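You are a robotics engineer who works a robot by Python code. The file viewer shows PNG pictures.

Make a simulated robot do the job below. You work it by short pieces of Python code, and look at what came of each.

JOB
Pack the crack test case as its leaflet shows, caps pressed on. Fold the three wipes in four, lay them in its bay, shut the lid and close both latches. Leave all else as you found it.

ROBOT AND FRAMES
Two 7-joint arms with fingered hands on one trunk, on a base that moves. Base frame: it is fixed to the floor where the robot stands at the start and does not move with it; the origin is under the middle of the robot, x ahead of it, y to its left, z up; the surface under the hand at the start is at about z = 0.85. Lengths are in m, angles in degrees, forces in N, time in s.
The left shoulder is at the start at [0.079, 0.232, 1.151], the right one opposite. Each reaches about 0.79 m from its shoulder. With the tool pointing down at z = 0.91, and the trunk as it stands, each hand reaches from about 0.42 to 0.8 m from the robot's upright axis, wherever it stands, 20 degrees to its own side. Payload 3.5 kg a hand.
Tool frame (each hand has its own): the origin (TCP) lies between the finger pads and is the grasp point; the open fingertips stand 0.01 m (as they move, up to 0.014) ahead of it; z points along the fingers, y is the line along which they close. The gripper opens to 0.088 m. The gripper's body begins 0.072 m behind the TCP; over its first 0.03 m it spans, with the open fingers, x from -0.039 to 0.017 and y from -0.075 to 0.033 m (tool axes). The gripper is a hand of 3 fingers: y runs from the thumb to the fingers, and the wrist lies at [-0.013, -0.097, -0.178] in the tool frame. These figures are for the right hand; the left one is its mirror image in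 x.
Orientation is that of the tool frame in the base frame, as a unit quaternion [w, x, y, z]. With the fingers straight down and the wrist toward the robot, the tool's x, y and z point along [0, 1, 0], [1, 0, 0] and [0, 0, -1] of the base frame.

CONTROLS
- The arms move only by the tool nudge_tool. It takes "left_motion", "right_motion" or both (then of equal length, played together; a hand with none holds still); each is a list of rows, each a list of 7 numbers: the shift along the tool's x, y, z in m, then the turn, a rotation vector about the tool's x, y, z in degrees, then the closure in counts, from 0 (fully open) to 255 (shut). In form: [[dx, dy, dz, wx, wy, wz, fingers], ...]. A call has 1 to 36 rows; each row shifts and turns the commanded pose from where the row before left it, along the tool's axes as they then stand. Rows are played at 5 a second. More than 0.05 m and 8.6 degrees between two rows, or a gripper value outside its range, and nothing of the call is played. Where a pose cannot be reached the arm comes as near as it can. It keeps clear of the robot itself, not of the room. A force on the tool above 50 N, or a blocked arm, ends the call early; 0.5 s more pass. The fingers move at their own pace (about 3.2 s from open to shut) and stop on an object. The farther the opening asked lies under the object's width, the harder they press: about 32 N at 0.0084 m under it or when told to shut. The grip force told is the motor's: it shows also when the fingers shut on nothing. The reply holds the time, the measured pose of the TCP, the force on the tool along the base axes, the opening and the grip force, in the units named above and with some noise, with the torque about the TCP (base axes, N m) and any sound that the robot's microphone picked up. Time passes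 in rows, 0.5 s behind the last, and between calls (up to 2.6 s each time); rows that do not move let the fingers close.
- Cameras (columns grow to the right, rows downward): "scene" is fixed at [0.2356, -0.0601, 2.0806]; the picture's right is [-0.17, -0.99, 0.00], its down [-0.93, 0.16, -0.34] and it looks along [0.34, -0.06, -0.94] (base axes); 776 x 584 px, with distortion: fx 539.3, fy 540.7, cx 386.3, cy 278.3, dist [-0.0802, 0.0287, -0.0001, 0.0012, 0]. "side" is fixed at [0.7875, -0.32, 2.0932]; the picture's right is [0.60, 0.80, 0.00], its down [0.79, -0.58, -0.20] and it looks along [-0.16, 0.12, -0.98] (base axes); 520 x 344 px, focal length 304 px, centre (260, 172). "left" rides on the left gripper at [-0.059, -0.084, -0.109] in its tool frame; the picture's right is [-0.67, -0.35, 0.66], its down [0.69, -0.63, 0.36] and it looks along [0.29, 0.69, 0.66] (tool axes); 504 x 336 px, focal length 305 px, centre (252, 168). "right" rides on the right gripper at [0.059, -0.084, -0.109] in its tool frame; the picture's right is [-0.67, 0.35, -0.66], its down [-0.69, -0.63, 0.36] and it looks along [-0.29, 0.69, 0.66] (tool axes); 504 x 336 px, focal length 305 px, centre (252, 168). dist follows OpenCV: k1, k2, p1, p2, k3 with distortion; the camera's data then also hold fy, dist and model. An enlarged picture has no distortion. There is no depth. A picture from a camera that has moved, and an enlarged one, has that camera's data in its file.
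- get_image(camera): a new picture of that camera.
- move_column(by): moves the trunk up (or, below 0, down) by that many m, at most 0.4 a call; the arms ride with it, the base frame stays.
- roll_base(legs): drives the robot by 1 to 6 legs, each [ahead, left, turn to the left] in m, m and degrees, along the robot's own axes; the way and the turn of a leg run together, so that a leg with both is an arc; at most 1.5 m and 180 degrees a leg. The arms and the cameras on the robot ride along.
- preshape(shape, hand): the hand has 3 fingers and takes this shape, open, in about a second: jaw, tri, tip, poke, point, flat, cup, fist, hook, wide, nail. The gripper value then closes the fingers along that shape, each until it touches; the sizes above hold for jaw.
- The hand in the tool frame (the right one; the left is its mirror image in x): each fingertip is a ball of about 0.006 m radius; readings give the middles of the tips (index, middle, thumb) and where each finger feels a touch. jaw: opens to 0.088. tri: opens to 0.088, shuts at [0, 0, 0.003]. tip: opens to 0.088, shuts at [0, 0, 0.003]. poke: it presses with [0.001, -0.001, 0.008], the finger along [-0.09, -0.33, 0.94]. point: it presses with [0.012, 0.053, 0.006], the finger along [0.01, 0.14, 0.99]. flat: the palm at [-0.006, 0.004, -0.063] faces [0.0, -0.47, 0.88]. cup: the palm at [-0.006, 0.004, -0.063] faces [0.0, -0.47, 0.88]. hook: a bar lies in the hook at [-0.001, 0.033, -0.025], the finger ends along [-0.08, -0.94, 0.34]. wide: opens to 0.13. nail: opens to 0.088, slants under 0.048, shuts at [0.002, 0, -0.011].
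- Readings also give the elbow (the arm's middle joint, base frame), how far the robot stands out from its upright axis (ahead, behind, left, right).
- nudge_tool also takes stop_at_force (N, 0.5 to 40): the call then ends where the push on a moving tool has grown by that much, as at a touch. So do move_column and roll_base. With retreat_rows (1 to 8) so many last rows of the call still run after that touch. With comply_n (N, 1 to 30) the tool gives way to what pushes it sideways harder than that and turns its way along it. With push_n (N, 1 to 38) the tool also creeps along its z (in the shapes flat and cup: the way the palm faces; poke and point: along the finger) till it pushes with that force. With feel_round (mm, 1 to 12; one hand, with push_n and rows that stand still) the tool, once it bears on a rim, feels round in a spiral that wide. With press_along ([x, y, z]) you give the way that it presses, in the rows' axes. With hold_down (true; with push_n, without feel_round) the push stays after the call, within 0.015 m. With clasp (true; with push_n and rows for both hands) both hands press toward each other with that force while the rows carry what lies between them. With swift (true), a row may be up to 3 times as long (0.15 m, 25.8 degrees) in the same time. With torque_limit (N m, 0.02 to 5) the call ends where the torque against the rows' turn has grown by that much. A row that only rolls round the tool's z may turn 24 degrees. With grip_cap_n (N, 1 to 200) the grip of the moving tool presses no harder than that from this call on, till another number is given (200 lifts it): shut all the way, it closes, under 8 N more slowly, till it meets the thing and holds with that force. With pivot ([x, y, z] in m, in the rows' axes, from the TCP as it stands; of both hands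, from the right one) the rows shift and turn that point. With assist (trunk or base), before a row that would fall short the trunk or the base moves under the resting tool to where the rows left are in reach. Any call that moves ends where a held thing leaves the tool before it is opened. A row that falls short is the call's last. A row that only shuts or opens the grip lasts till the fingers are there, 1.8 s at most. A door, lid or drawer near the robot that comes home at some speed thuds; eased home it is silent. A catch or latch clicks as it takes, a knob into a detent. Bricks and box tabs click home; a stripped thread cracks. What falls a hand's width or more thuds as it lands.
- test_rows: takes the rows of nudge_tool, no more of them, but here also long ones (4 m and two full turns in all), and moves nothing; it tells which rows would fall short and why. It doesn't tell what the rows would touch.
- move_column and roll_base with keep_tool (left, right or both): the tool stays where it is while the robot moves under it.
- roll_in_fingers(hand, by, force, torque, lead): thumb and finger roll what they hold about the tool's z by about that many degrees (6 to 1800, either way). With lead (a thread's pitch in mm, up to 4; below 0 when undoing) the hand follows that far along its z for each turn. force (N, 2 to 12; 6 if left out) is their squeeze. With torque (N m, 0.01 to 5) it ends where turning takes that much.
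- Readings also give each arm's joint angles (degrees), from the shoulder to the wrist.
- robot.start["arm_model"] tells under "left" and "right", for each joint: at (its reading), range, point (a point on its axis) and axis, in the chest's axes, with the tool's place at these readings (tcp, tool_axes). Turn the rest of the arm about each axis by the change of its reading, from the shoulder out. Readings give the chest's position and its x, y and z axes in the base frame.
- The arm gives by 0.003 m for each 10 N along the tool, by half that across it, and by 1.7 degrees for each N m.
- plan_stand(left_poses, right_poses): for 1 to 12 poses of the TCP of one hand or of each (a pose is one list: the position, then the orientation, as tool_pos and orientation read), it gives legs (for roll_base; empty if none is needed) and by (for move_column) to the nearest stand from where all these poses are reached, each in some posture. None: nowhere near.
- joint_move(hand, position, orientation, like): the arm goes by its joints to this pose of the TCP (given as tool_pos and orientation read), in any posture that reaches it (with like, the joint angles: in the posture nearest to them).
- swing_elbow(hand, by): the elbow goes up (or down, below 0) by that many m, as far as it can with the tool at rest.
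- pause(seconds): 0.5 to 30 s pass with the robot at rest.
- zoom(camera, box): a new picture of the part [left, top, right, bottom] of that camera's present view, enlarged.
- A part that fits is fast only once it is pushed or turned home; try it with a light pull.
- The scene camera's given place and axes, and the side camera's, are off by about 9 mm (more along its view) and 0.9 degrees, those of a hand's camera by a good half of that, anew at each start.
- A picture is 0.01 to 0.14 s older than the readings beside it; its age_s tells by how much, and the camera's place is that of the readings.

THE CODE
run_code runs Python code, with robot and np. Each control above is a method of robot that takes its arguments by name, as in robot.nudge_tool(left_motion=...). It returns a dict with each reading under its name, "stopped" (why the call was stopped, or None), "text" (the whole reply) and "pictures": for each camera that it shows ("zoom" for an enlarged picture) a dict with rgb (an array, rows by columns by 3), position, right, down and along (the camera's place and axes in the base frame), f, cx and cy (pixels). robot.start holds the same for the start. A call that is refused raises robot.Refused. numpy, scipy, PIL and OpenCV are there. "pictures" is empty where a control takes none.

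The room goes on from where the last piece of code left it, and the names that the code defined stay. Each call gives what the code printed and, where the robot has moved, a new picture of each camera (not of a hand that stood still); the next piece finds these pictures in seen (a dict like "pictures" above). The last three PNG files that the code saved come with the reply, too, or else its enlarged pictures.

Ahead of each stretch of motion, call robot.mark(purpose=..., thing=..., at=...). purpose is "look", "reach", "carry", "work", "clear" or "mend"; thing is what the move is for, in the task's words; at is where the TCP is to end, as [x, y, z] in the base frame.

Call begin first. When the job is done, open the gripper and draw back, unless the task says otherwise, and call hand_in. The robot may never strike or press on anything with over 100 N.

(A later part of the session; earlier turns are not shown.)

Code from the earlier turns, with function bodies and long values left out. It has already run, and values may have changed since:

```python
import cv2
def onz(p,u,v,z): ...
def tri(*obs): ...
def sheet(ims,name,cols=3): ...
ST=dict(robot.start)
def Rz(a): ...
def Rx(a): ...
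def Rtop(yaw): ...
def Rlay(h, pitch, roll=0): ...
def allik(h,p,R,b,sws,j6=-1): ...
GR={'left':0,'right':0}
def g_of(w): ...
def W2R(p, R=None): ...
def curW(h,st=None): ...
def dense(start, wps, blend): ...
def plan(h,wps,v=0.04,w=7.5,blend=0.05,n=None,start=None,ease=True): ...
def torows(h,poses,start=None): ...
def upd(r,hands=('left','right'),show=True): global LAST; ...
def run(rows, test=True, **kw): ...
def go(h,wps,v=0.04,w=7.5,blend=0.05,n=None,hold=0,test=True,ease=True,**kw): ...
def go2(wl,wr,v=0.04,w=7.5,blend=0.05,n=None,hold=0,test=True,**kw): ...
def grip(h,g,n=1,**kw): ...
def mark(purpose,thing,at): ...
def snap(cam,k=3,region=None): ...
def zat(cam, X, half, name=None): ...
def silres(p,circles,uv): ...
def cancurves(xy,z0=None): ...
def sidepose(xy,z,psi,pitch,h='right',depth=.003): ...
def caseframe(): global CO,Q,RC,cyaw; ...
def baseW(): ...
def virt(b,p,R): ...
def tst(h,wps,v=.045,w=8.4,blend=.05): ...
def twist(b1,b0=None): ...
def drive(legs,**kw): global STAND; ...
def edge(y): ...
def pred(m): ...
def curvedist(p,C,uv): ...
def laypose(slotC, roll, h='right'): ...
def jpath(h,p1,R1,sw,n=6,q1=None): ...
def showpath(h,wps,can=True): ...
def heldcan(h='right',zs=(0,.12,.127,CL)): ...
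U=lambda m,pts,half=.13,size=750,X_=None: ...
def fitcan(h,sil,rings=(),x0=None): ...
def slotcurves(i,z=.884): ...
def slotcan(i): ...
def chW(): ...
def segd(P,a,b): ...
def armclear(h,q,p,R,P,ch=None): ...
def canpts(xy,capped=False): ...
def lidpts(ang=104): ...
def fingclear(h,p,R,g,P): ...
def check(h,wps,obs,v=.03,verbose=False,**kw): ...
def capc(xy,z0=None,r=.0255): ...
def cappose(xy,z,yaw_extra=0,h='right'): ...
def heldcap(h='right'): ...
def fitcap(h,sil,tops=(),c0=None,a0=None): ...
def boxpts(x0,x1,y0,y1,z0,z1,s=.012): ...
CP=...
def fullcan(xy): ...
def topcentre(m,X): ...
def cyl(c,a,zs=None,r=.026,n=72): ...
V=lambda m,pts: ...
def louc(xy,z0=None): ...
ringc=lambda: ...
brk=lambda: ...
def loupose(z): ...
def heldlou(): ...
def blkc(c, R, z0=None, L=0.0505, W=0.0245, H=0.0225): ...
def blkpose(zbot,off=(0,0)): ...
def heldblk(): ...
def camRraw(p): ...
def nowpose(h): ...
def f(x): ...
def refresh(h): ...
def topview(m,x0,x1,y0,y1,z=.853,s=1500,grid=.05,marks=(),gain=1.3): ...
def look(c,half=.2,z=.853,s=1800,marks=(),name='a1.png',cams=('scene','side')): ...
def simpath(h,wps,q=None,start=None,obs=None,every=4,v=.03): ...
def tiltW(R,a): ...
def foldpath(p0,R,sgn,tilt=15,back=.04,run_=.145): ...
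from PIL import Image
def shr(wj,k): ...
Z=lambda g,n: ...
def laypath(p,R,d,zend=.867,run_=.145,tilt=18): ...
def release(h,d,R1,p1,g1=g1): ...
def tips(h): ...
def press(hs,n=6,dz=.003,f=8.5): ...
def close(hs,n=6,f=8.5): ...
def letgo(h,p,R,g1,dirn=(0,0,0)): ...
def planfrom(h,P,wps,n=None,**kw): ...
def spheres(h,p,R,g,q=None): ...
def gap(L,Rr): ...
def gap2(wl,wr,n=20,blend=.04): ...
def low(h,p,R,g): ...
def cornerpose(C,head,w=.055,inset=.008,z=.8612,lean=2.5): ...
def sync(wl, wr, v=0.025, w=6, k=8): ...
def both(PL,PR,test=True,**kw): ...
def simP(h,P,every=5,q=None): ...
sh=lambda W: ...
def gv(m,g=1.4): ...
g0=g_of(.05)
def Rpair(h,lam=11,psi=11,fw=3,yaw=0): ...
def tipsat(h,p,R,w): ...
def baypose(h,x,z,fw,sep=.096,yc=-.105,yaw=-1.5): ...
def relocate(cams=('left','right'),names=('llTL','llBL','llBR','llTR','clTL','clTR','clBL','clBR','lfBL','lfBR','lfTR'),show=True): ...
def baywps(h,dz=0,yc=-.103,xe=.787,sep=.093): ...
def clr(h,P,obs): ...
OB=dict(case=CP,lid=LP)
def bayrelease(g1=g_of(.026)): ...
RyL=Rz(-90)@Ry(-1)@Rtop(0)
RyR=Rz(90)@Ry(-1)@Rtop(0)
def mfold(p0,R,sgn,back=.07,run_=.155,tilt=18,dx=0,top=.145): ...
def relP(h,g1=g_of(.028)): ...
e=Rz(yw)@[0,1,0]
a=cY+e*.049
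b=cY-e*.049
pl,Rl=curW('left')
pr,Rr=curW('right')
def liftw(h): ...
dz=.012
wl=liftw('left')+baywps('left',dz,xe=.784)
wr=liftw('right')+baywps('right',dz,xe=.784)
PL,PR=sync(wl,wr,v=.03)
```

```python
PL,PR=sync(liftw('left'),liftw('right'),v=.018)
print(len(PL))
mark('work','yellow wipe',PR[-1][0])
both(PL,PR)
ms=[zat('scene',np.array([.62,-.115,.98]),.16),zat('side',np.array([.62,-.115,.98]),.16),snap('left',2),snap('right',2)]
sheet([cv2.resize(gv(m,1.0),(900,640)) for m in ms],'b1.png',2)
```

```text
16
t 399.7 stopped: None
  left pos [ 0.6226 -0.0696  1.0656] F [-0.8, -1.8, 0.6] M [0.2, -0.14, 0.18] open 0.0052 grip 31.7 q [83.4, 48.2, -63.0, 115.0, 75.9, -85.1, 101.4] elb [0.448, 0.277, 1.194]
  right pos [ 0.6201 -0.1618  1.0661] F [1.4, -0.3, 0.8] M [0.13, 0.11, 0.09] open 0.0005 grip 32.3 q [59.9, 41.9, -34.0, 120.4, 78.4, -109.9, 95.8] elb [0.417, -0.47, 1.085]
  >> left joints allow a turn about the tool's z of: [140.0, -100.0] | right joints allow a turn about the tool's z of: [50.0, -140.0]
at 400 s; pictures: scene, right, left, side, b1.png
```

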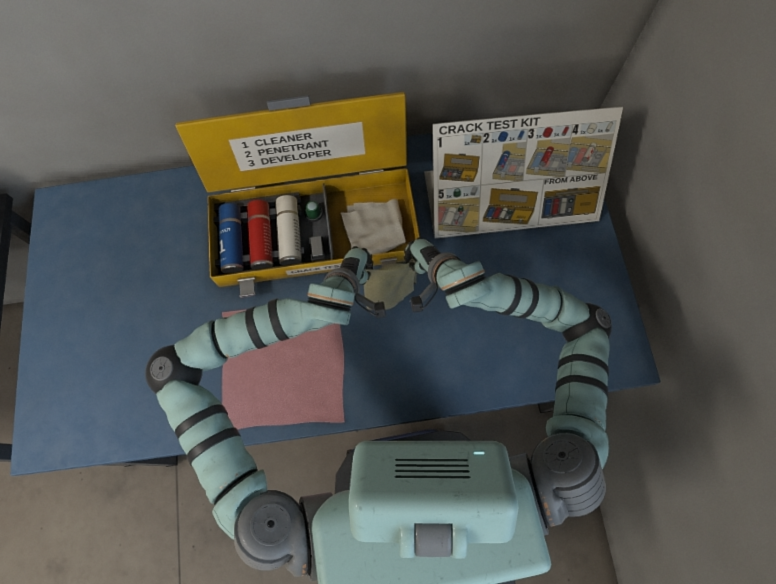

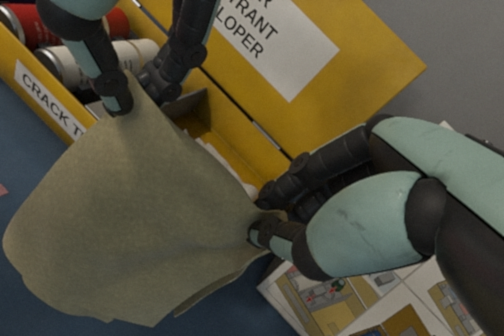

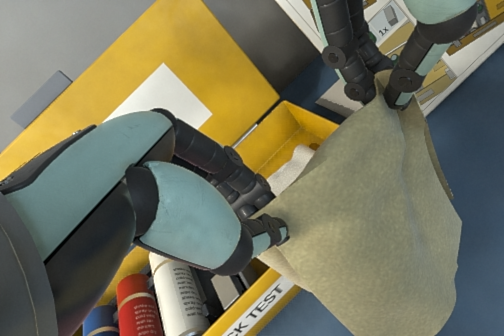

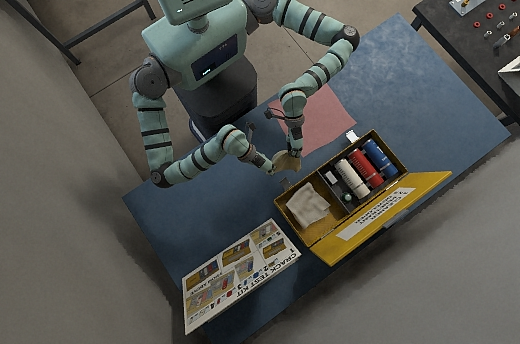

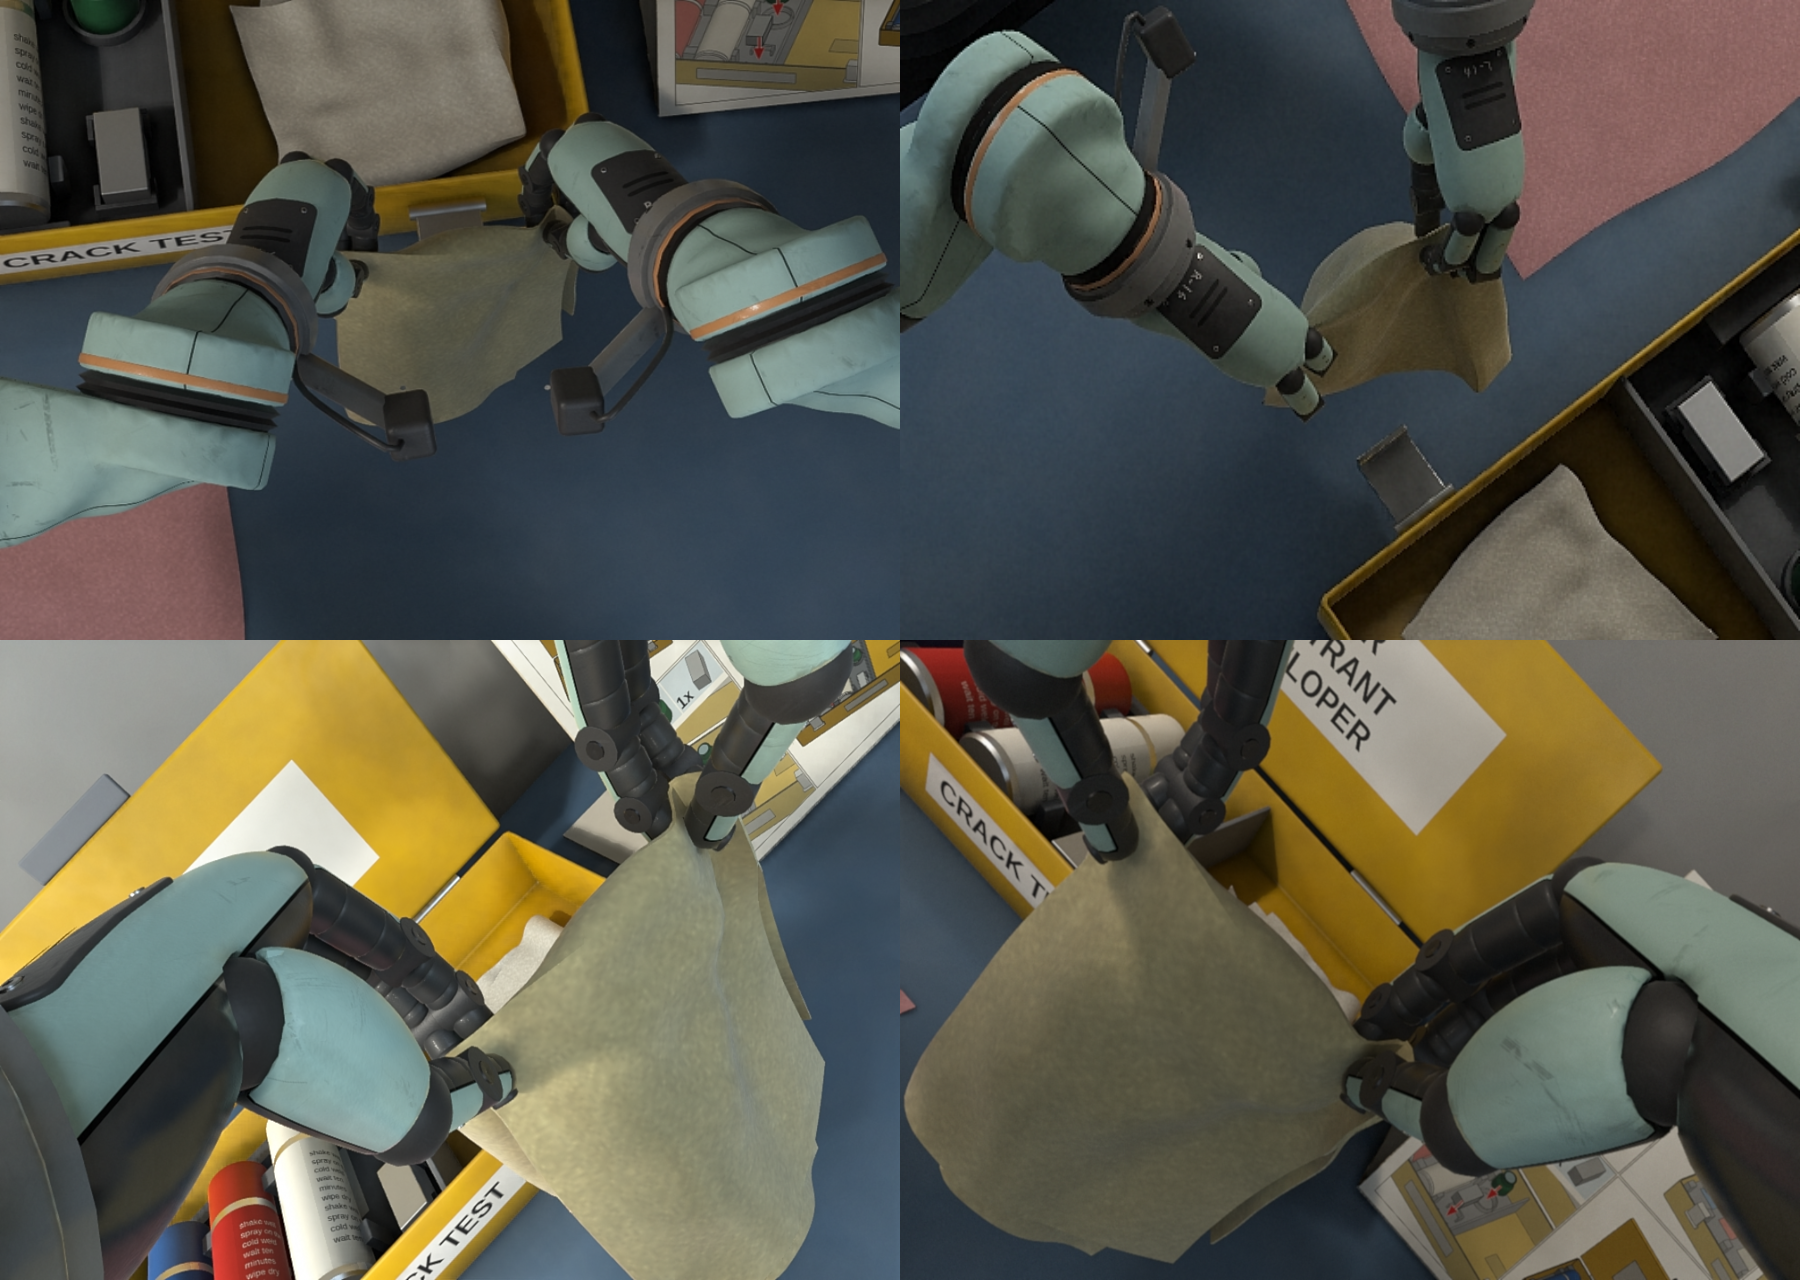

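```python
ms=[zat('scene',np.array([.61,-.115,.97]),.10),zat('side',np.array([.62,-.115,.97]),.10)]
sheet([cv2.resize(gv(m,1.5),(950,700)) for m in ms],'b1.png',2)
for h in('left','right'): print(h,tips(h),ST[h+'_opening'])
print([k for k in ST if 'touch' in k or 'feel' in k]);print(LAST['text'])
```

```text
left [[ 0.6292 -0.078   1.0653]
 [ 0.63   -0.0654  1.0636]
 [ 0.6182 -0.0707  1.0647]] 0.0052
right [[ 0.6273 -0.1547  1.0651]
 [ 0.6253 -0.17    1.0633]
 [ 0.621  -0.1616  1.066 ]] 0.0005
['right_touch']
time: 399.7
left_tool_pos: [0.6172, -0.0773, 1.0656]
left_orientation: [0.113, 0.789, 0.603, -0.031]
left_ft_force: [-0.8, -1.8, 0.6]
left_moment: [0.2, -0.14, 0.18]
left_opening: 0.0052
left_grip_force: 31.7
left_shape: jaw
left_fingertips: [[-0.0062, 0.0082, 0.0027], [0.0063, 0.0058, 0.0017], [-0.002, -0.0042, 0.0007]]
left_joint angles: [83.4, 48.2, -63.0, 115.0, 75.9, -85.1, 101.4]
left_elbow: [0.448, 0.277, 1.194]
right_tool_pos: [0.6134, -0.1694, 1.0661]
right_orientation: [-0.025, 0.637, 0.762, 0.113]
right_ft_force: [1.4, -0.3, 0.8]
right_moment: [0.13, 0.11, 0.09]
right_opening: 0.0005
right_grip_force: 32.3
right_shape: jaw
right_fingertips: [[0.0052, 0.0082, 0.0032], [-0.0095, 0.0033, 0.0016], [0.0, 0.0009, 0.0002]]
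right_joint angles: [59.9, 41.9, -34.0, 120.4, 78.4, -109.9, 95.8]
right_elbow: [0.417, -0.47, 1.085]
left joints allow a turn about the tool's z of: [140.0, -100.0]
right joints allow a turn about the tool's z of: [50.0, -140.0]
trunk travel left (down, up): [-0.263, 0.192]
robot x, y, heading: [0.1154, -0.0875, -0.4]
stands out: [0.54, 0.25, 0.43, 0.45]
chest position: [0.1184, -0.0907, 1.1867]
chest axes: [[0.9948, -0.0024, -0.1018], [0.0025, 1.0, 0.0002], [0.1018, -0.0005, 0.9948]]
at 400 s; pictures: b1.png
```

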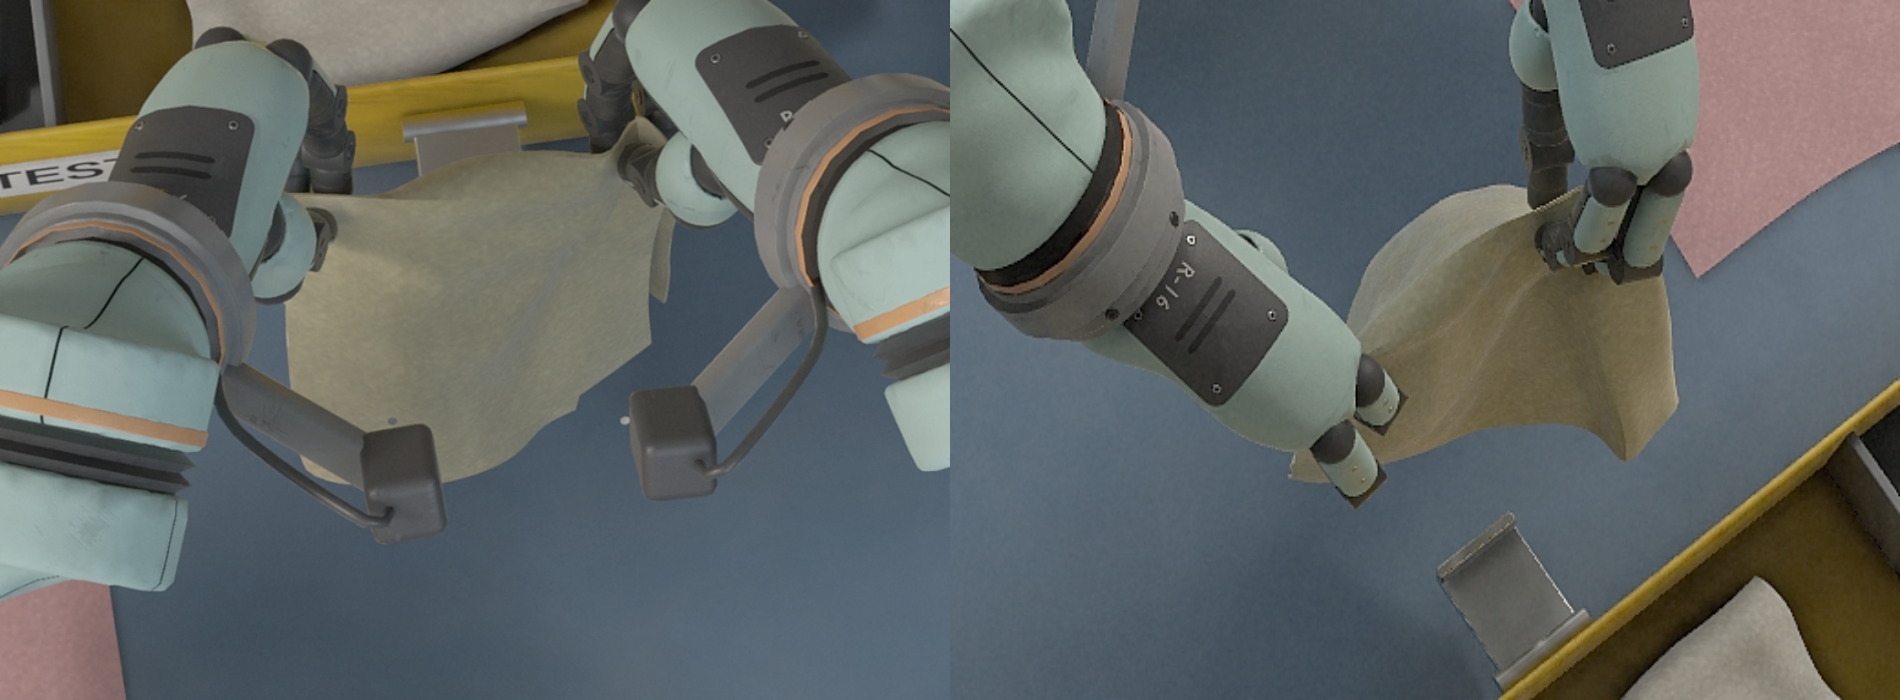

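```python
mL=snap('left',3);mR=snap('right',3)
print(mL['rgb'].shape,ms[0]['rgb'].shape,ms[1]['rgb'].shape)
Image.fromarray(np.ascontiguousarray(gv(mL,1.3))).save('b1.png');Image.fromarray(np.ascontiguousarray(gv(mR,1.6))).save('b2.png')
```

```text
(1009, 1512, 3) (584, 776, 3) (344, 520, 3)
at 400 s; pictures: b1.png, b2.png
```

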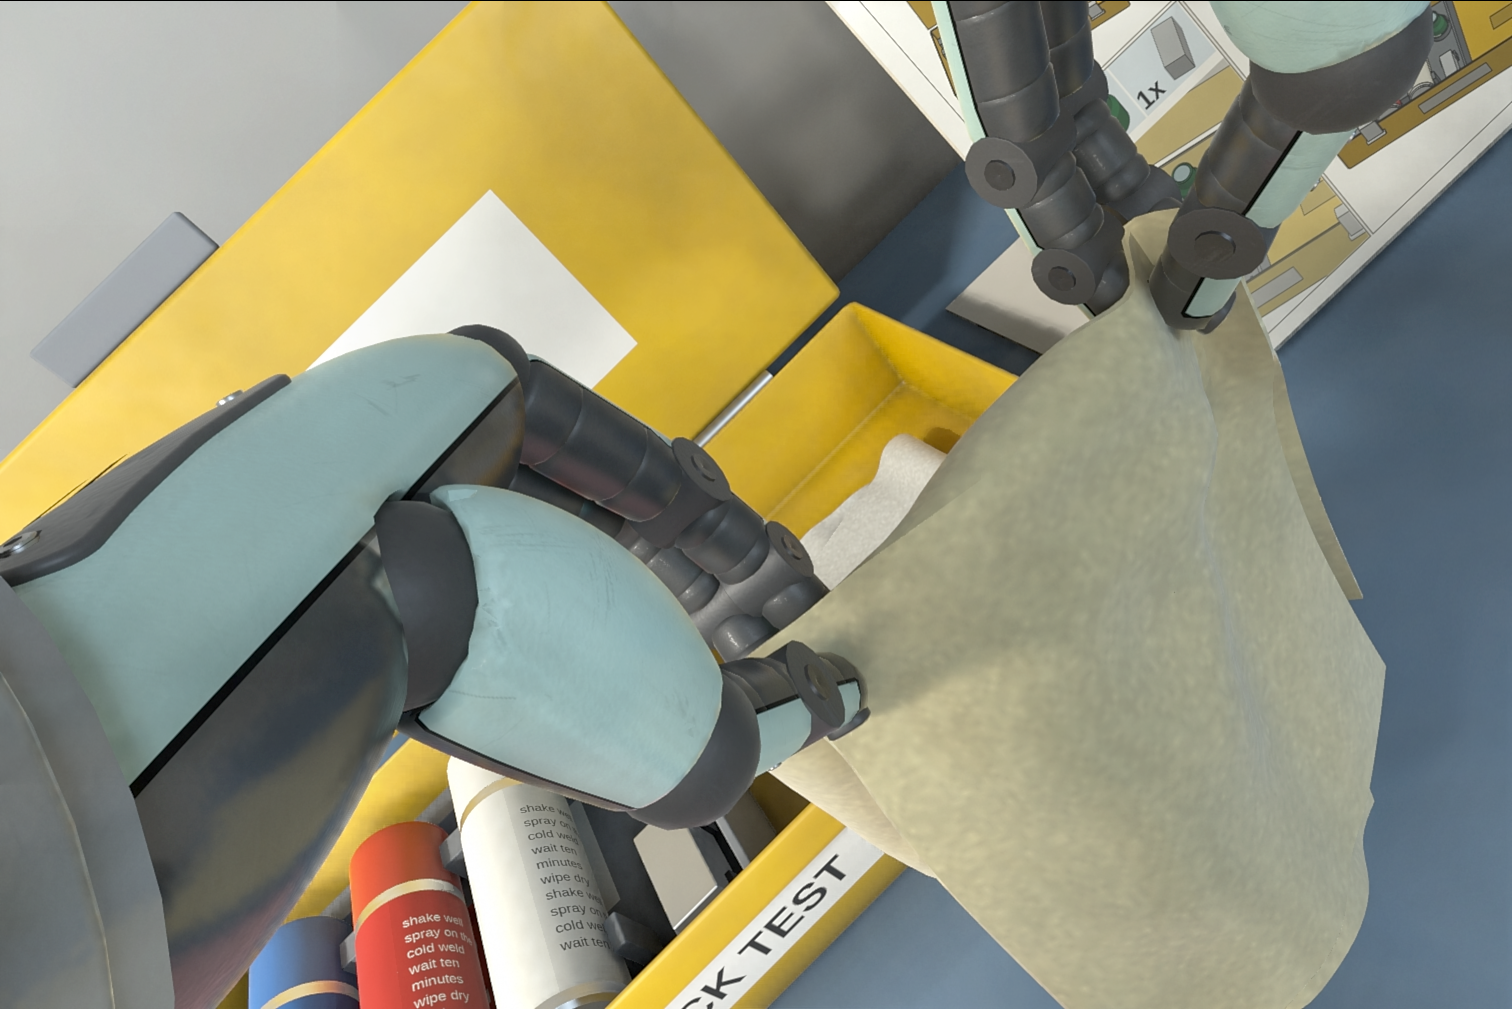

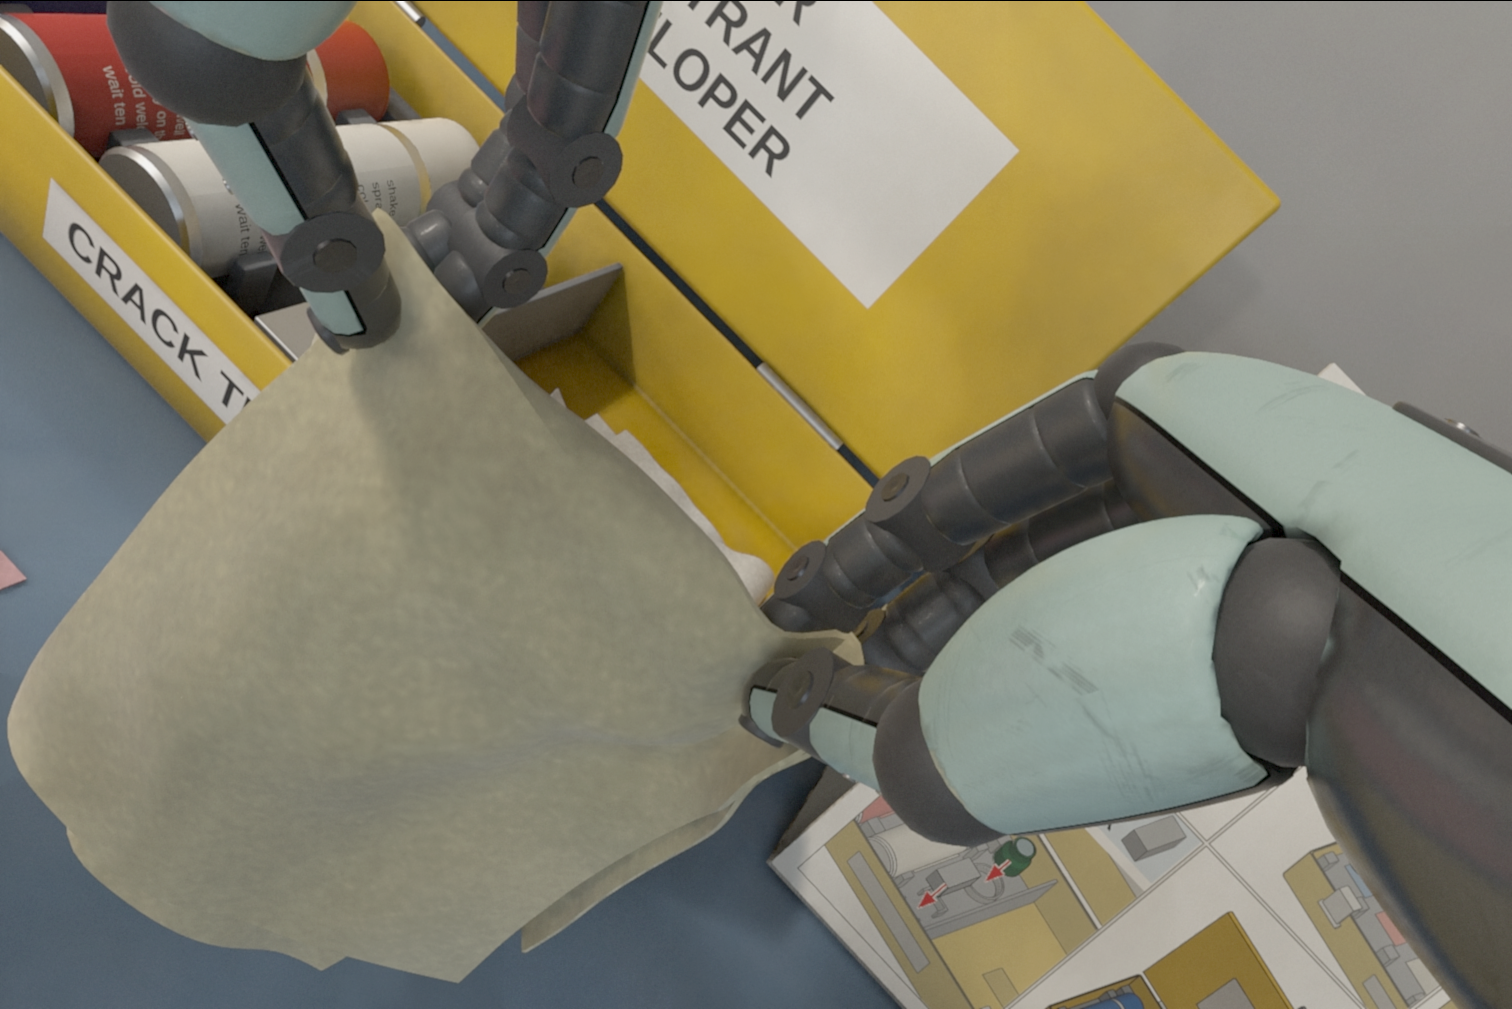

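```python
k=776/950;kk=584/700
S=ms[0]
for nm,s_,l_,r_ in(('farR',(665,302),(1362,598),(524,951)),('nearR',(650,344),(1385,666),(458,982)),('C',(577,410),(1373,802),(321,970))):
    print(nm,tri((S,s_[0]*k,s_[1]*kk),(mL,*l_),(mR,*r_)))
D=ms[1];k2=520/950;kk2=344/700
print('farL tip',onz(D,(1627-950)*k2,460*kk2,.94),onz(D,(1678-950)*k2,402*kk2,.94),'near bulge',onz(D,(1420-950)*k2,215*kk2,.96))
```

```text
farR (array([ 0.6225, -0.1749,  0.9447]), [0.001518799520090072, 0.0011806592749008704, 0.0017792717936693527])
nearR (array([ 0.6161, -0.1697,  0.9243]), [0.0017979737993331643, 0.000933044509700595, 0.0018562825846363522])
C (array([ 0.6039, -0.1436,  0.9062]), [0.0028435162542486177, 0.0007663683549419736, 0.0021876858925592452])
farL tip [ 0.687  -0.0745  0.94  ] [ 0.6831 -0.0484  0.94  ] near bulge [ 0.5829 -0.0877  0.96  ]
at 400 s; pictures: none, as the robot has not moved
```

```python
K=[(.70,1.10,9),(.81,1.095,14),(.868,1.062,19),(.888,1.035,22),(.882,1.008,22),(.799,.920,17),(.785,.904,15)]
wl,wr=[[baypose(h,x,z,fw,sep=.094,yc=-.105) for x,z,fw in K] for h in('left','right')]
PL,PR=sync(wl,wr,v=.02)
print(len(PL),clr('left',PL,OB),clr('right',PR,OB),min(gap(a_,b_) for a_,b_ in zip(PL,PR)))
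mark('carry','yellow wipe',PR[-1][0])
both(PL,PR)
ms=[zat('scene',np.array([.82,-.105,.89]),.14),zat('side',np.array([.82,-.105,.89]),.14),snap('left',2),snap('right',2)]
sheet([cv2.resize(gv(m,1.3),(900,640)) for m in ms],'b1.png',2)
```

```text
26 {'case': (0.022, 't', 25), 'lid': (0.057, 'f', 16)} {'case': (0.022, 't', 25), 'lid': (0.058, 'f', 16)} (0.016, 'cam', 'cam')
t 405.5 stopped: None
  left pos [ 0.7866 -0.0564  0.9043] F [0.3, -0.2, 1.1] M [0.15, -0.02, 0.02] open 0.0047 grip 31.7 q [67.1, 28.4, -61.1, 69.4, 43.0, -47.2, 67.6] elb [0.446, 0.209, 1.077]
  right pos [ 0.7836 -0.1515  0.9035] F [-0.3, 0.4, -0.1] M [0.05, -0.08, 0.04] open 0.0005 grip 31.5 q [53.0, 23.9, -36.8, 74.9, 37.8, -57.8, 54.9] elb [0.408, -0.395, 1.016]
  >> left joints allow a turn about the tool's z of: [20.0, -80.0] | right joints allow a turn about the tool's z of: [90.0, -30.0]
at 406 s; pictures: scene, right, left, side, b1.png
```

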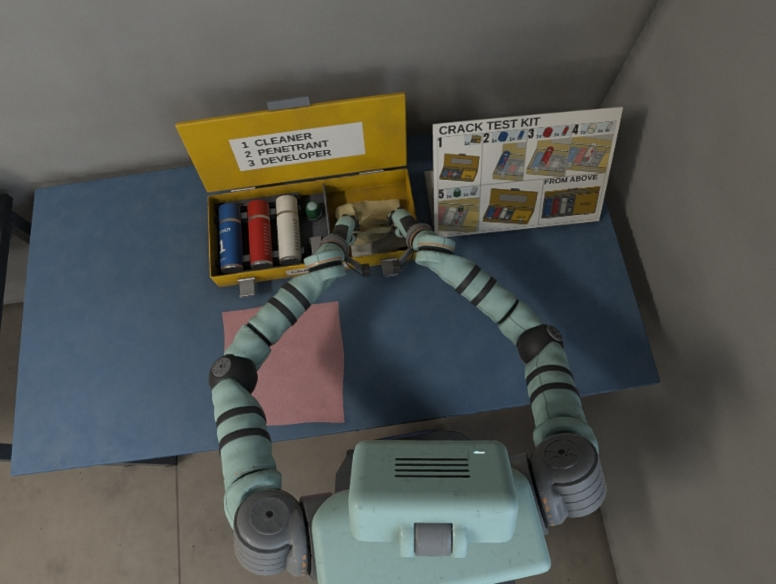

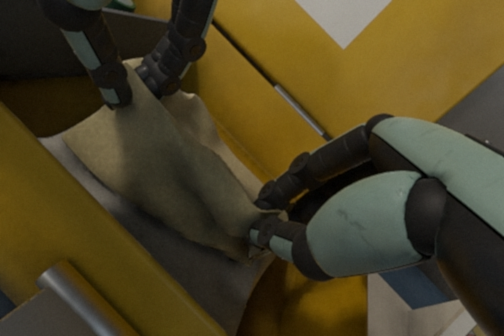

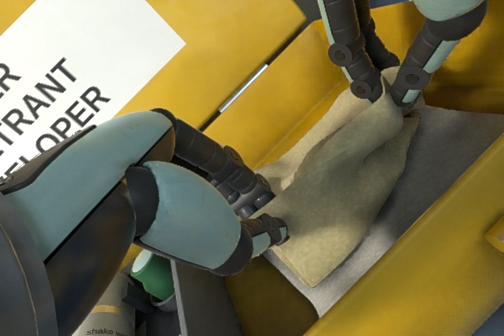

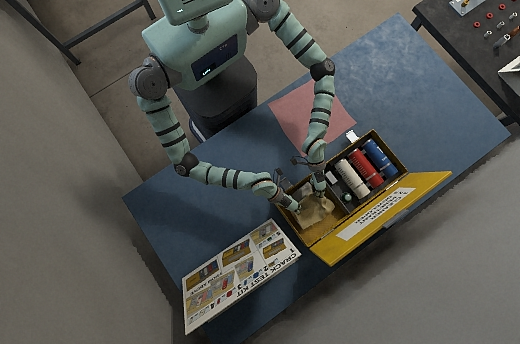

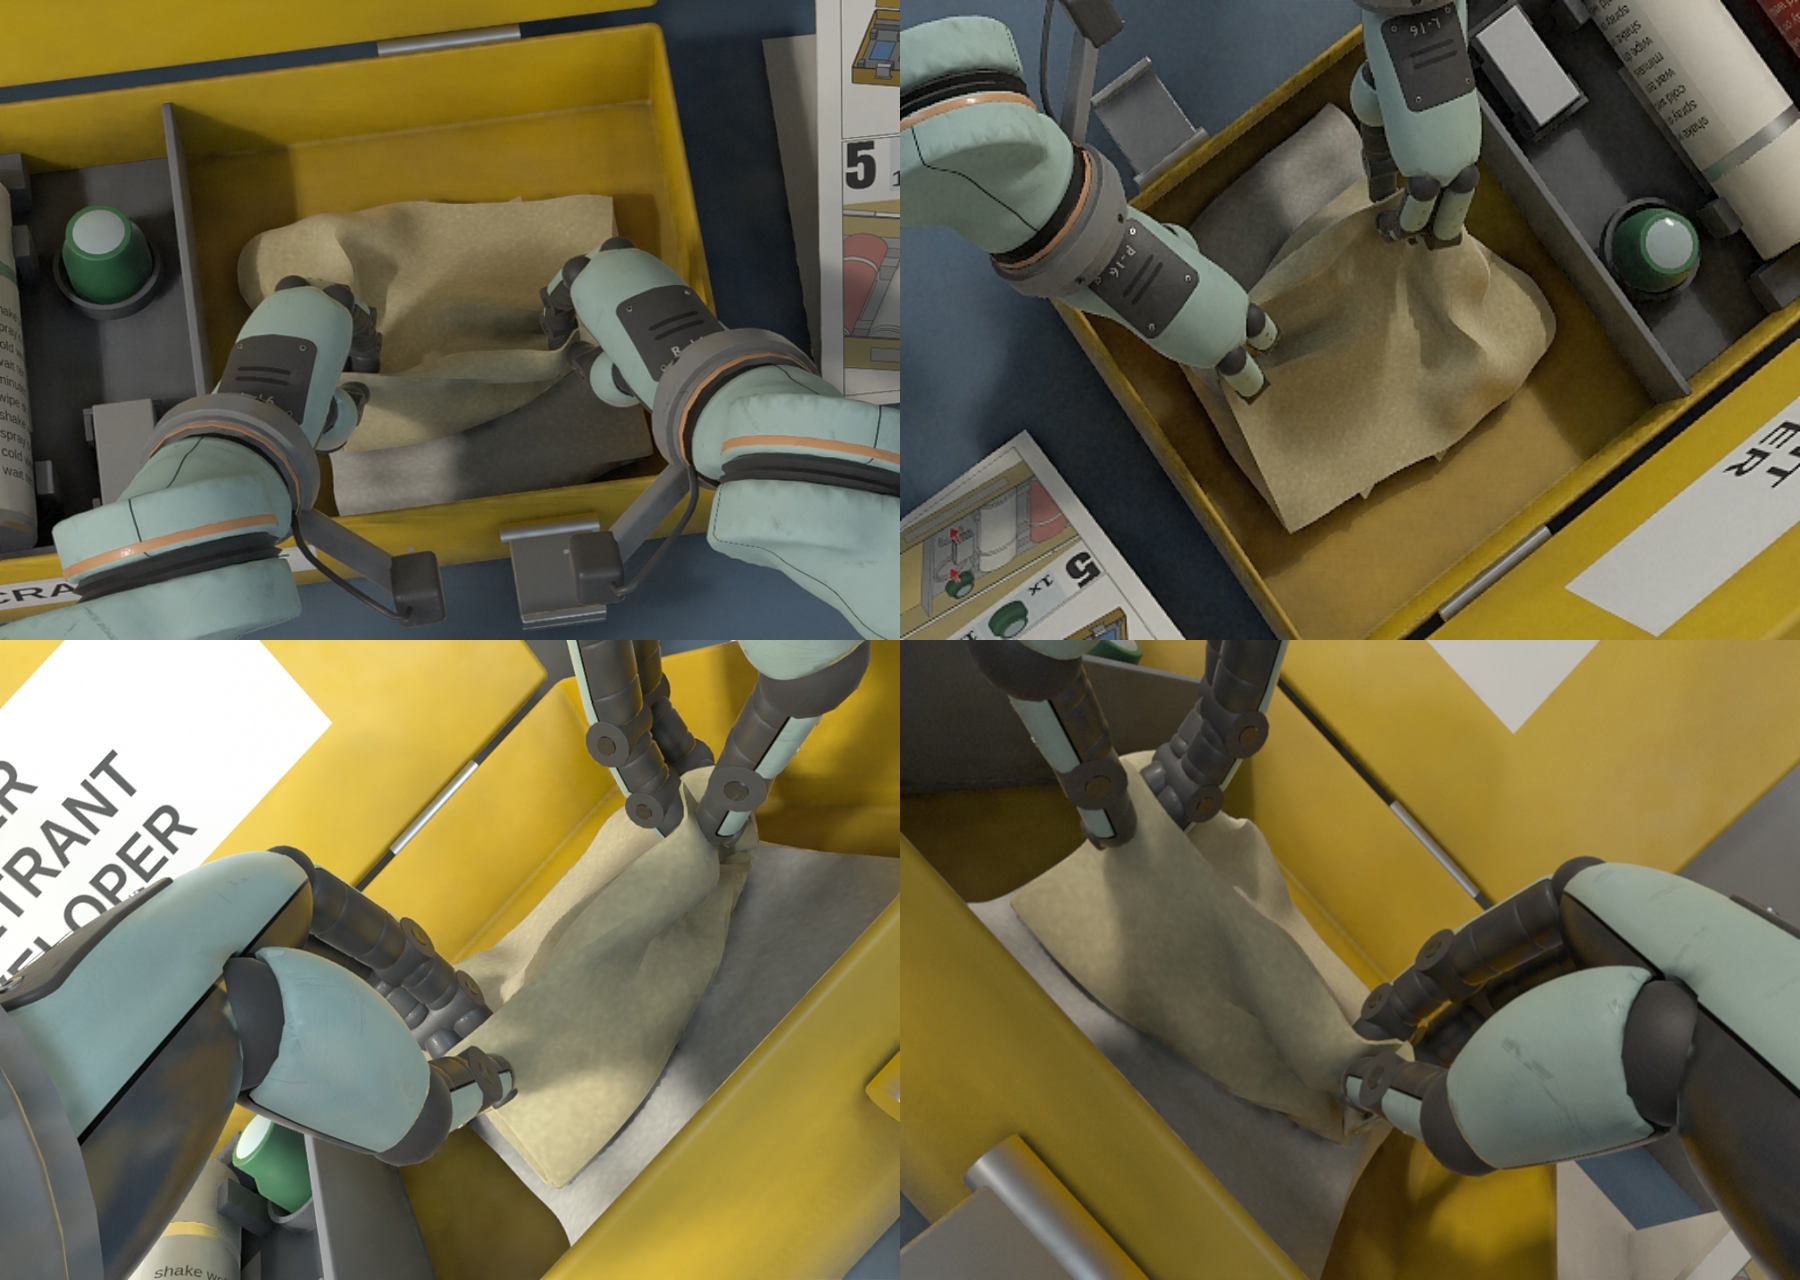

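```python
look((.82,-.105),.13,z=.882,s=3200,name='b1.png')
for x,z,fw in((.785,.904,15),(.77,.902,13),(.762,.902,12),(.755,.902,10)):
    print(x,[clr(h,[(*baypose(h,x,z,fw,sep=.094),g) ],OB)['case'] for h in('left','right') for g in(255,g_of(.026))])
print(CP.shape,[np.round(v,3) for v in (CP.min(0),CP.max(0))])
```

```text
0.785 [(0.022, 't', 0), (0.016, 't', 0), (0.022, 't', 0), (0.016, 't', 0)]
0.77 [(0.011, 't', 0), (0.006, 't', 0), (0.012, 't', 0), (0.007, 't', 0)]
0.762 [(0.008, 't', 0), (0.005, 't', 0), (0.008, 't', 0), (0.004, 't', 0)]
0.755 [(0.007, 't', 0), (0.0, 't', 0), (0.007, 't', 0), (0.0, 't', 0)]
(402, 3) [array([ 0.67 , -0.214,  0.89 ]), array([0.949, 0.292, 0.918])]
at 406 s; pictures: b1.png
```

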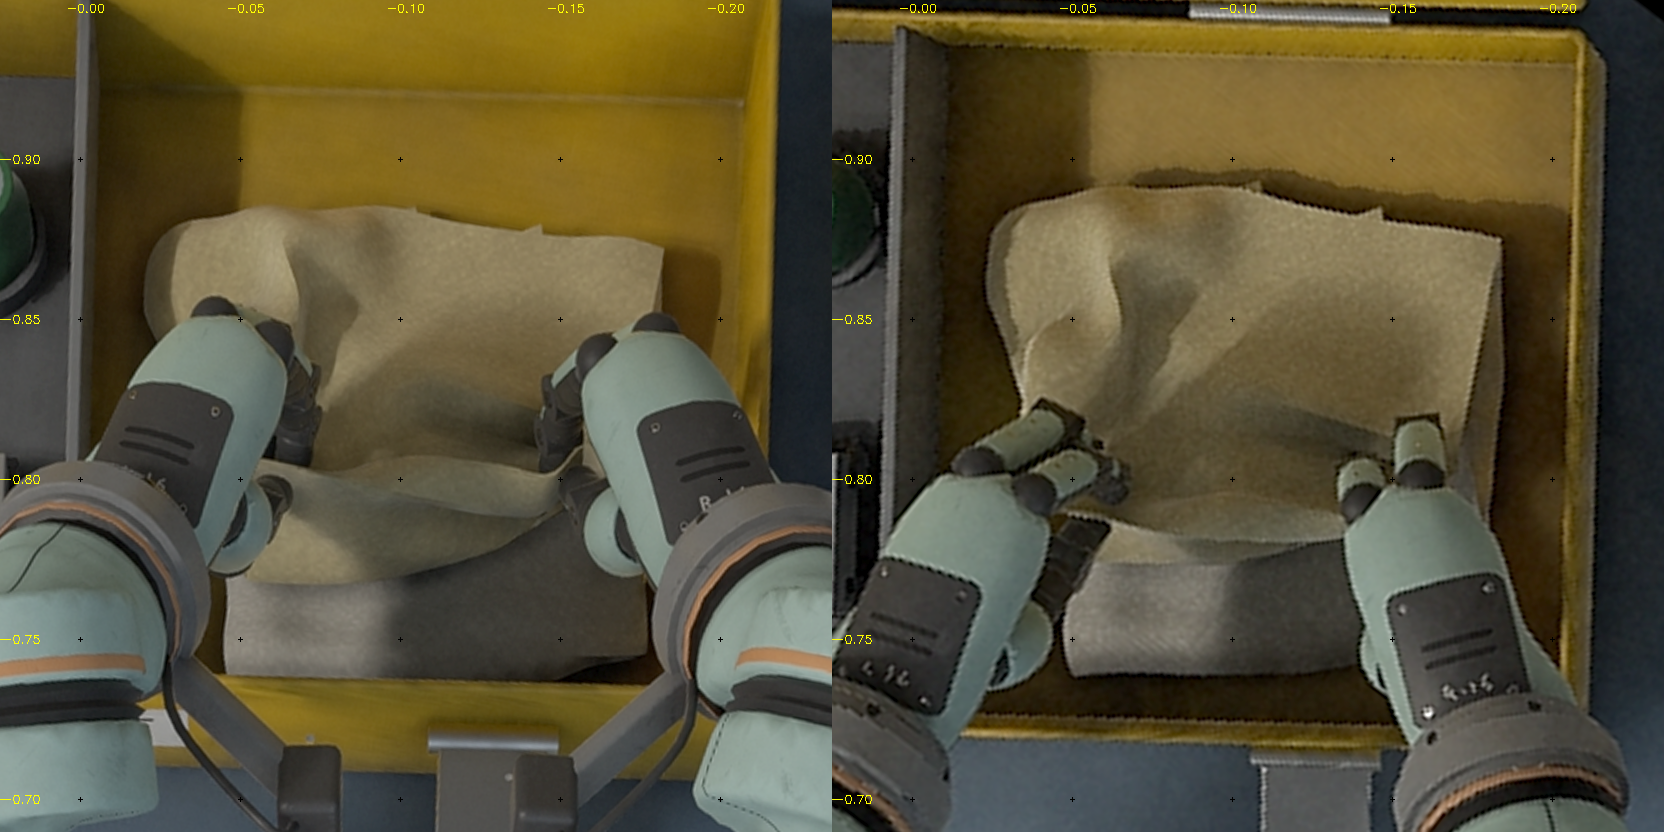

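```python
print(RyL,RyR)
look((.515,.16),.2,z=.853,s=2200,name='b1.png')
```

```text
[[ 1.      0.      0.    ]
 [ 0.     -0.9998 -0.0175]
 [ 0.      0.0175 -0.9998]] [[-1.      0.      0.    ]
 [ 0.      0.9998  0.0175]
 [ 0.      0.0175 -0.9998]]
at 406 s; pictures: b1.png
```

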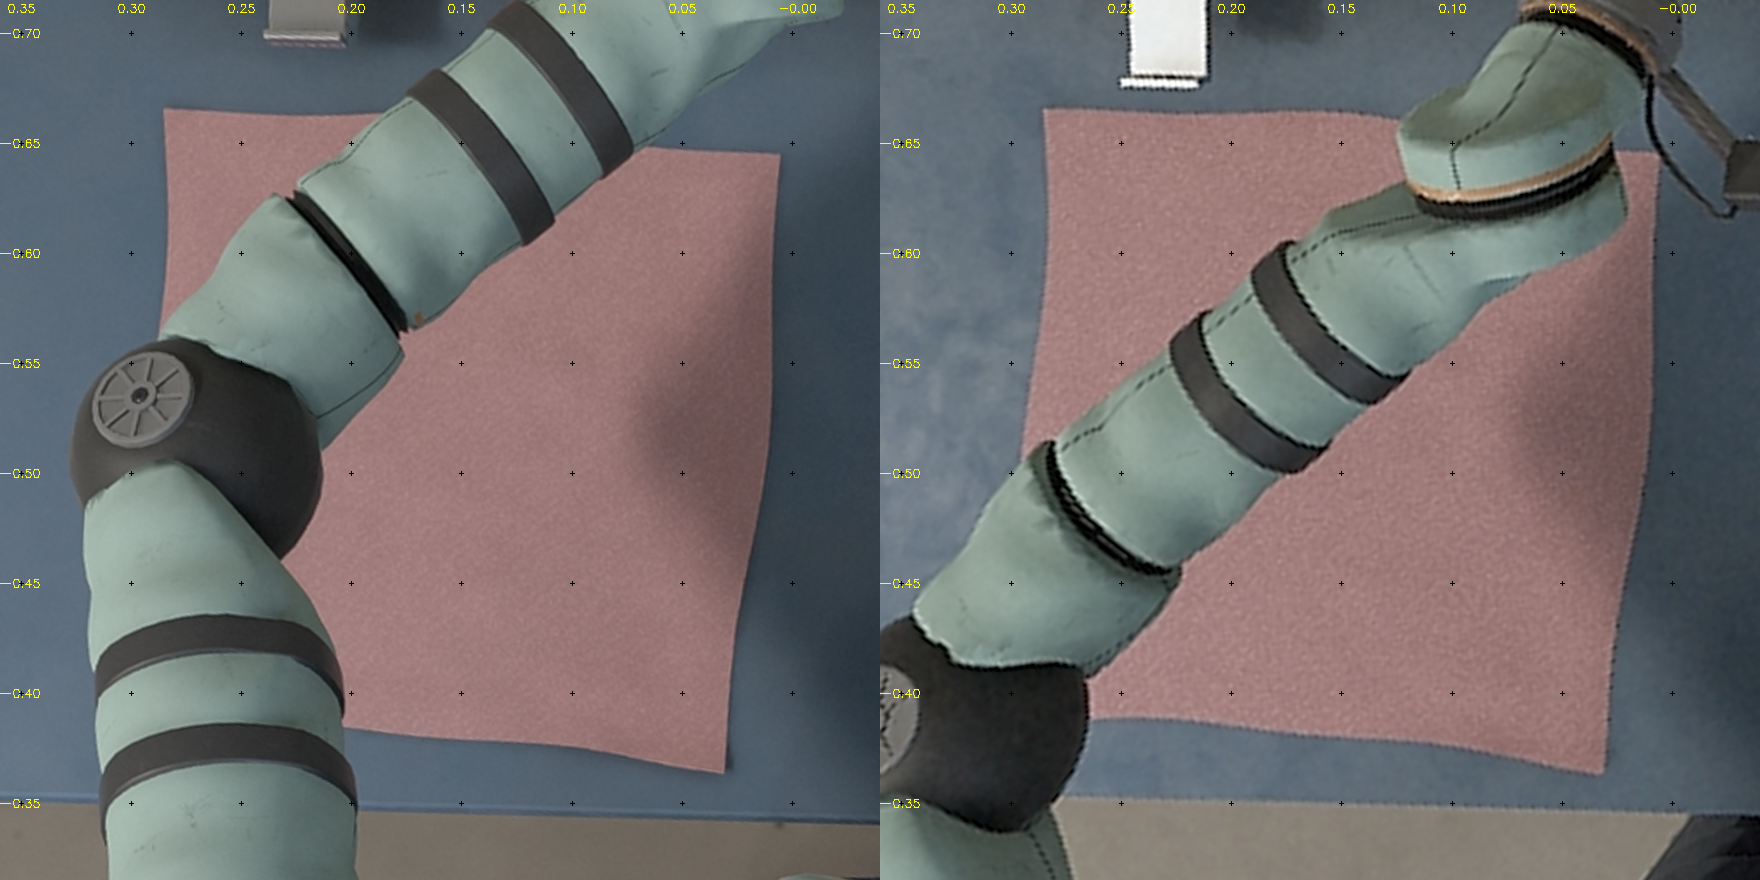

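```python
FL=np.array([.666,.286]);FR=np.array([.645,.006]);NR=np.array([.364,.031]);NL=np.array([.383,.311])
def simv(h,wps,b,q=None,every=4,dzc=0,start=None):
    ww=[(*virt(b,np.array(w[0])+[0,0,dzc],w[1]),) for w in wps]
    return simpath(h,ww,q=q,every=every,start=start)
yawp=-4.7
for near,far in(('left','right'),('right','left')):
  for b in([.09,.14,0],):
    print('near',near,b)
    for h,p in((near,[.404,.168,.862]),(far,[.632,.147,.862])):
        R=Rz(yawp)@(RyL if h=='left' else RyR)
        s=1 if h=='left' else -1
        u,d=mfold(p,R,-1)
        w=[(np.array([.66,.14+s*.12,1.04]),Rtop(-s*15)),(np.array(p)+[0,0,.08],R),(p,R)]+u+d
        simv(h,w,b,every=6)
```

```text
near left [0.09, 0.14, 0]
l [0.689 0.028 1.028] [ 77.  51. -58.  99.  82. -83.  72.] e0.000 elb [0.44 0.31 1.17] sw 81
l [ 0.569 -0.008  0.993] [ 67.  57. -56. 119.  89. -72.  43.] e0.000 elb [0.41 0.34 1.14] sw 80
l [ 0.453 -0.05   0.949] [ 60.  52. -59. 128.  96. -69.  13.] e0.000 elb [0.4  0.33 1.1 ] sw 77
l [ 0.435 -0.014  0.959] [ 58.  59. -57. 132. 105. -68.   2.] e0.000 elb [0.38 0.36 1.12] sw 80
l [ 0.435 -0.093  0.926] [ 74.  37. -72. 120.  99. -81.  25.] e0.000 elb [0.46 0.24 1.12] sw 82
l [ 0.435 -0.142  0.892] [ 75.  25. -76. 109.  95. -82.  27.] e0.000 elb [0.47 0.18 1.1 ] sw 80
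r [ 0.691 -0.191  1.03 ] [  61.   36.  -31.   97.   79. -106.   63.] e0.000 elb [ 0.44 -0.44  1.08] sw -53
r [ 0.675 -0.128  0.982] [ 59.  28. -31.  88.  88. -93.  20.] e0.000 elb [ 0.44 -0.4   1.05] sw -47
r [ 0.663 -0.076  0.893] [ 59.  16. -32.  66.  95. -90. -20.] e0.000 elb [ 0.44 -0.34  1.03] sw -41
r [ 0.663 -0.02   0.999] [ 70.  13. -31.  67. 101. -95.  -8.] e0.000 elb [ 0.46 -0.31  1.08] sw -42
r [ 0.664 -0.161  0.892] [ 46.  23. -17.  69. 111. -92. -37.] e0.000 elb [ 0.4  -0.4   0.99] sw -34
near right [0.09, 0.14, 0]
r [ 0.674 -0.191  1.03 ] [  60.   37.  -31.  102.   80. -108.   68.] e0.000 elb [ 0.43 -0.44  1.07] sw -53
r [ 0.541 -0.117  0.983] [  49.   34.  -35.  121.   86. -103.   47.] e0.000 elb [ 0.4  -0.44  1.02] sw -51
r [ 0.435 -0.057  0.896] [ 38.  24. -47. 122.  81. -96.  20.] e0.000 elb [ 0.36 -0.41  0.96] sw -43
r [0.434 0.001 1.   ] [  55.   17.  -44.  121.   91. -103.   38.] e0.000 elb [ 0.42 -0.35  1.01] sw -46
r [ 0.435 -0.142  0.892] [ 14.  33. -25. 127.  95. -82. -13.] e0.000 elb [ 0.24 -0.48  0.93] sw -39
l [0.694 0.028 1.029] [ 77.  51. -58.  97.  83. -82.  70.] e0.000 elb [0.44 0.3  1.17] sw 81
l [ 0.677 -0.018  0.993] [ 72.  45. -55.  90.  96. -72.  22.] e0.000 elb [0.44 0.28 1.13] sw 75
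l [ 0.665 -0.068  0.948] [ 71.  30. -52.  69. 117. -81. -23.] e0.000 elb [0.46 0.22 1.1 ] sw 68
l [ 0.663 -0.032  0.96 ] [ 71.  34. -50.  70. 124. -88. -28.] e0.000 elb [0.45 0.24 1.11] sw 68
l [ 0.663 -0.112  0.926] [ 81.  16. -61.  53. 115. -90. -21.] e0.000 elb [0.47 0.13 1.13] sw 73
l [ 0.664 -0.161  0.892] [ 85.   1. -62.  30. 113. -87. -29.] e0.000 elb [0.46 0.05 1.13] sw 72
at 406 s; pictures: none, as the robot has not moved
```

```python
wl,wr=[[baypose(h,x,z,fw,sep=.096,yc=-.105) for x,z,fw in((.772,.906,13),(.764,.904,11))] for h in('left','right')]
PL,PR=sync(wl,wr,v=.008,w=3)
out=[]
g1=g_of(.026)
ends={'left':([.56,-.02,1.04],Rtop(-45)),'right':([.66,-.17,1.05],Rtop(40))}
for h,s,P in(('left',1,PL),('right',-1,PR)):
    p,R=P[-1][:2]
    P=P+[(p,R,240),(p,R,222),(p+[0,0,.001],R,204),(p+[.001,0,.002],R,186),(p+[.002,0,.004],R,g1),(p+[.002,0,.010],R,g1),(p+[.002,0,.022],R,g1),(p+[0,0,.042],R,g1)]
    out.append(planfrom(h,P,[(p+[-.005,s*.005,.10],R),(ends[h][0],ends[h][1],g0)],n=10,blend=.05))
PL,PR=out
print(len(PL),clr('left',PL,OB),clr('right',PR,OB),min(gap(a_,b_) for a_,b_ in zip(PL,PR)))
n0=len(PL)-18
mark('carry','yellow wipe',PR[n0-1][0])
both(PL[:n0],PR[:n0])
mark('clear','yellow wipe',PR[-1][0])
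both(PL[n0:],PR[n0:])
look((.82,-.105),.13,z=.882,s=3200,name='b1.png')
```

```text
23 {'case': (0.01, 't', 7), 'lid': (0.121, 'f', 0)} {'case': (0.01, 't', 8), 'lid': (0.121, 'f', 0)} (0.018, 'cam', 'cam')
t 407.0 stopped: None
  left pos [ 0.7655 -0.0572  0.9041] F [0.0, 0.0, 0.7] M [0.06, -0.04, -0.01] open 0.0047 grip 32.3 q [67.0, 30.7, -62.0, 74.4, 48.0, -51.3, 70.2] elb [0.445, 0.22, 1.081]
  right pos [ 0.7636 -0.1527  0.9036] F [0.4, 0.8, 0.1] M [0.14, -0.01, -0.1] open 0.0005 grip 32.4 q [52.4, 25.7, -37.5, 79.2, 43.1, -64.3, 58.0] elb [0.406, -0.404, 1.017]
  >> left joints allow a turn about the tool's z of: [20.0, -90.0] | right joints allow a turn about the tool's z of: [100.0, -80.0]
t 411.9 stopped: None
  left pos [ 0.5591 -0.0198  1.039 ] F [0.1, -0.3, 0.8] M [0.25, -0.01, -0.06] open 0.0497 grip 0.1 q [78.0, 58.5, -59.9, 123.1, 91.3, -77.3, 60.6] elb [0.417, 0.327, 1.191]
  right pos [ 0.6591 -0.1707  1.0502] F [-1.8, 0.6, 0.3] M [0.03, -0.18, -0.13] open 0.0497 grip 0.0 q [64.3, 40.6, -33.6, 101.3, 91.4, -100.1, 49.3] elb [0.43, -0.458, 1.101]
  >> left joints allow a turn about the tool's z of: [100.0, -130.0] | right joints allow a turn about the tool's z of: [130.0, -100.0]
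at 412 s; pictures: scene, right, left, side, b1.png
```

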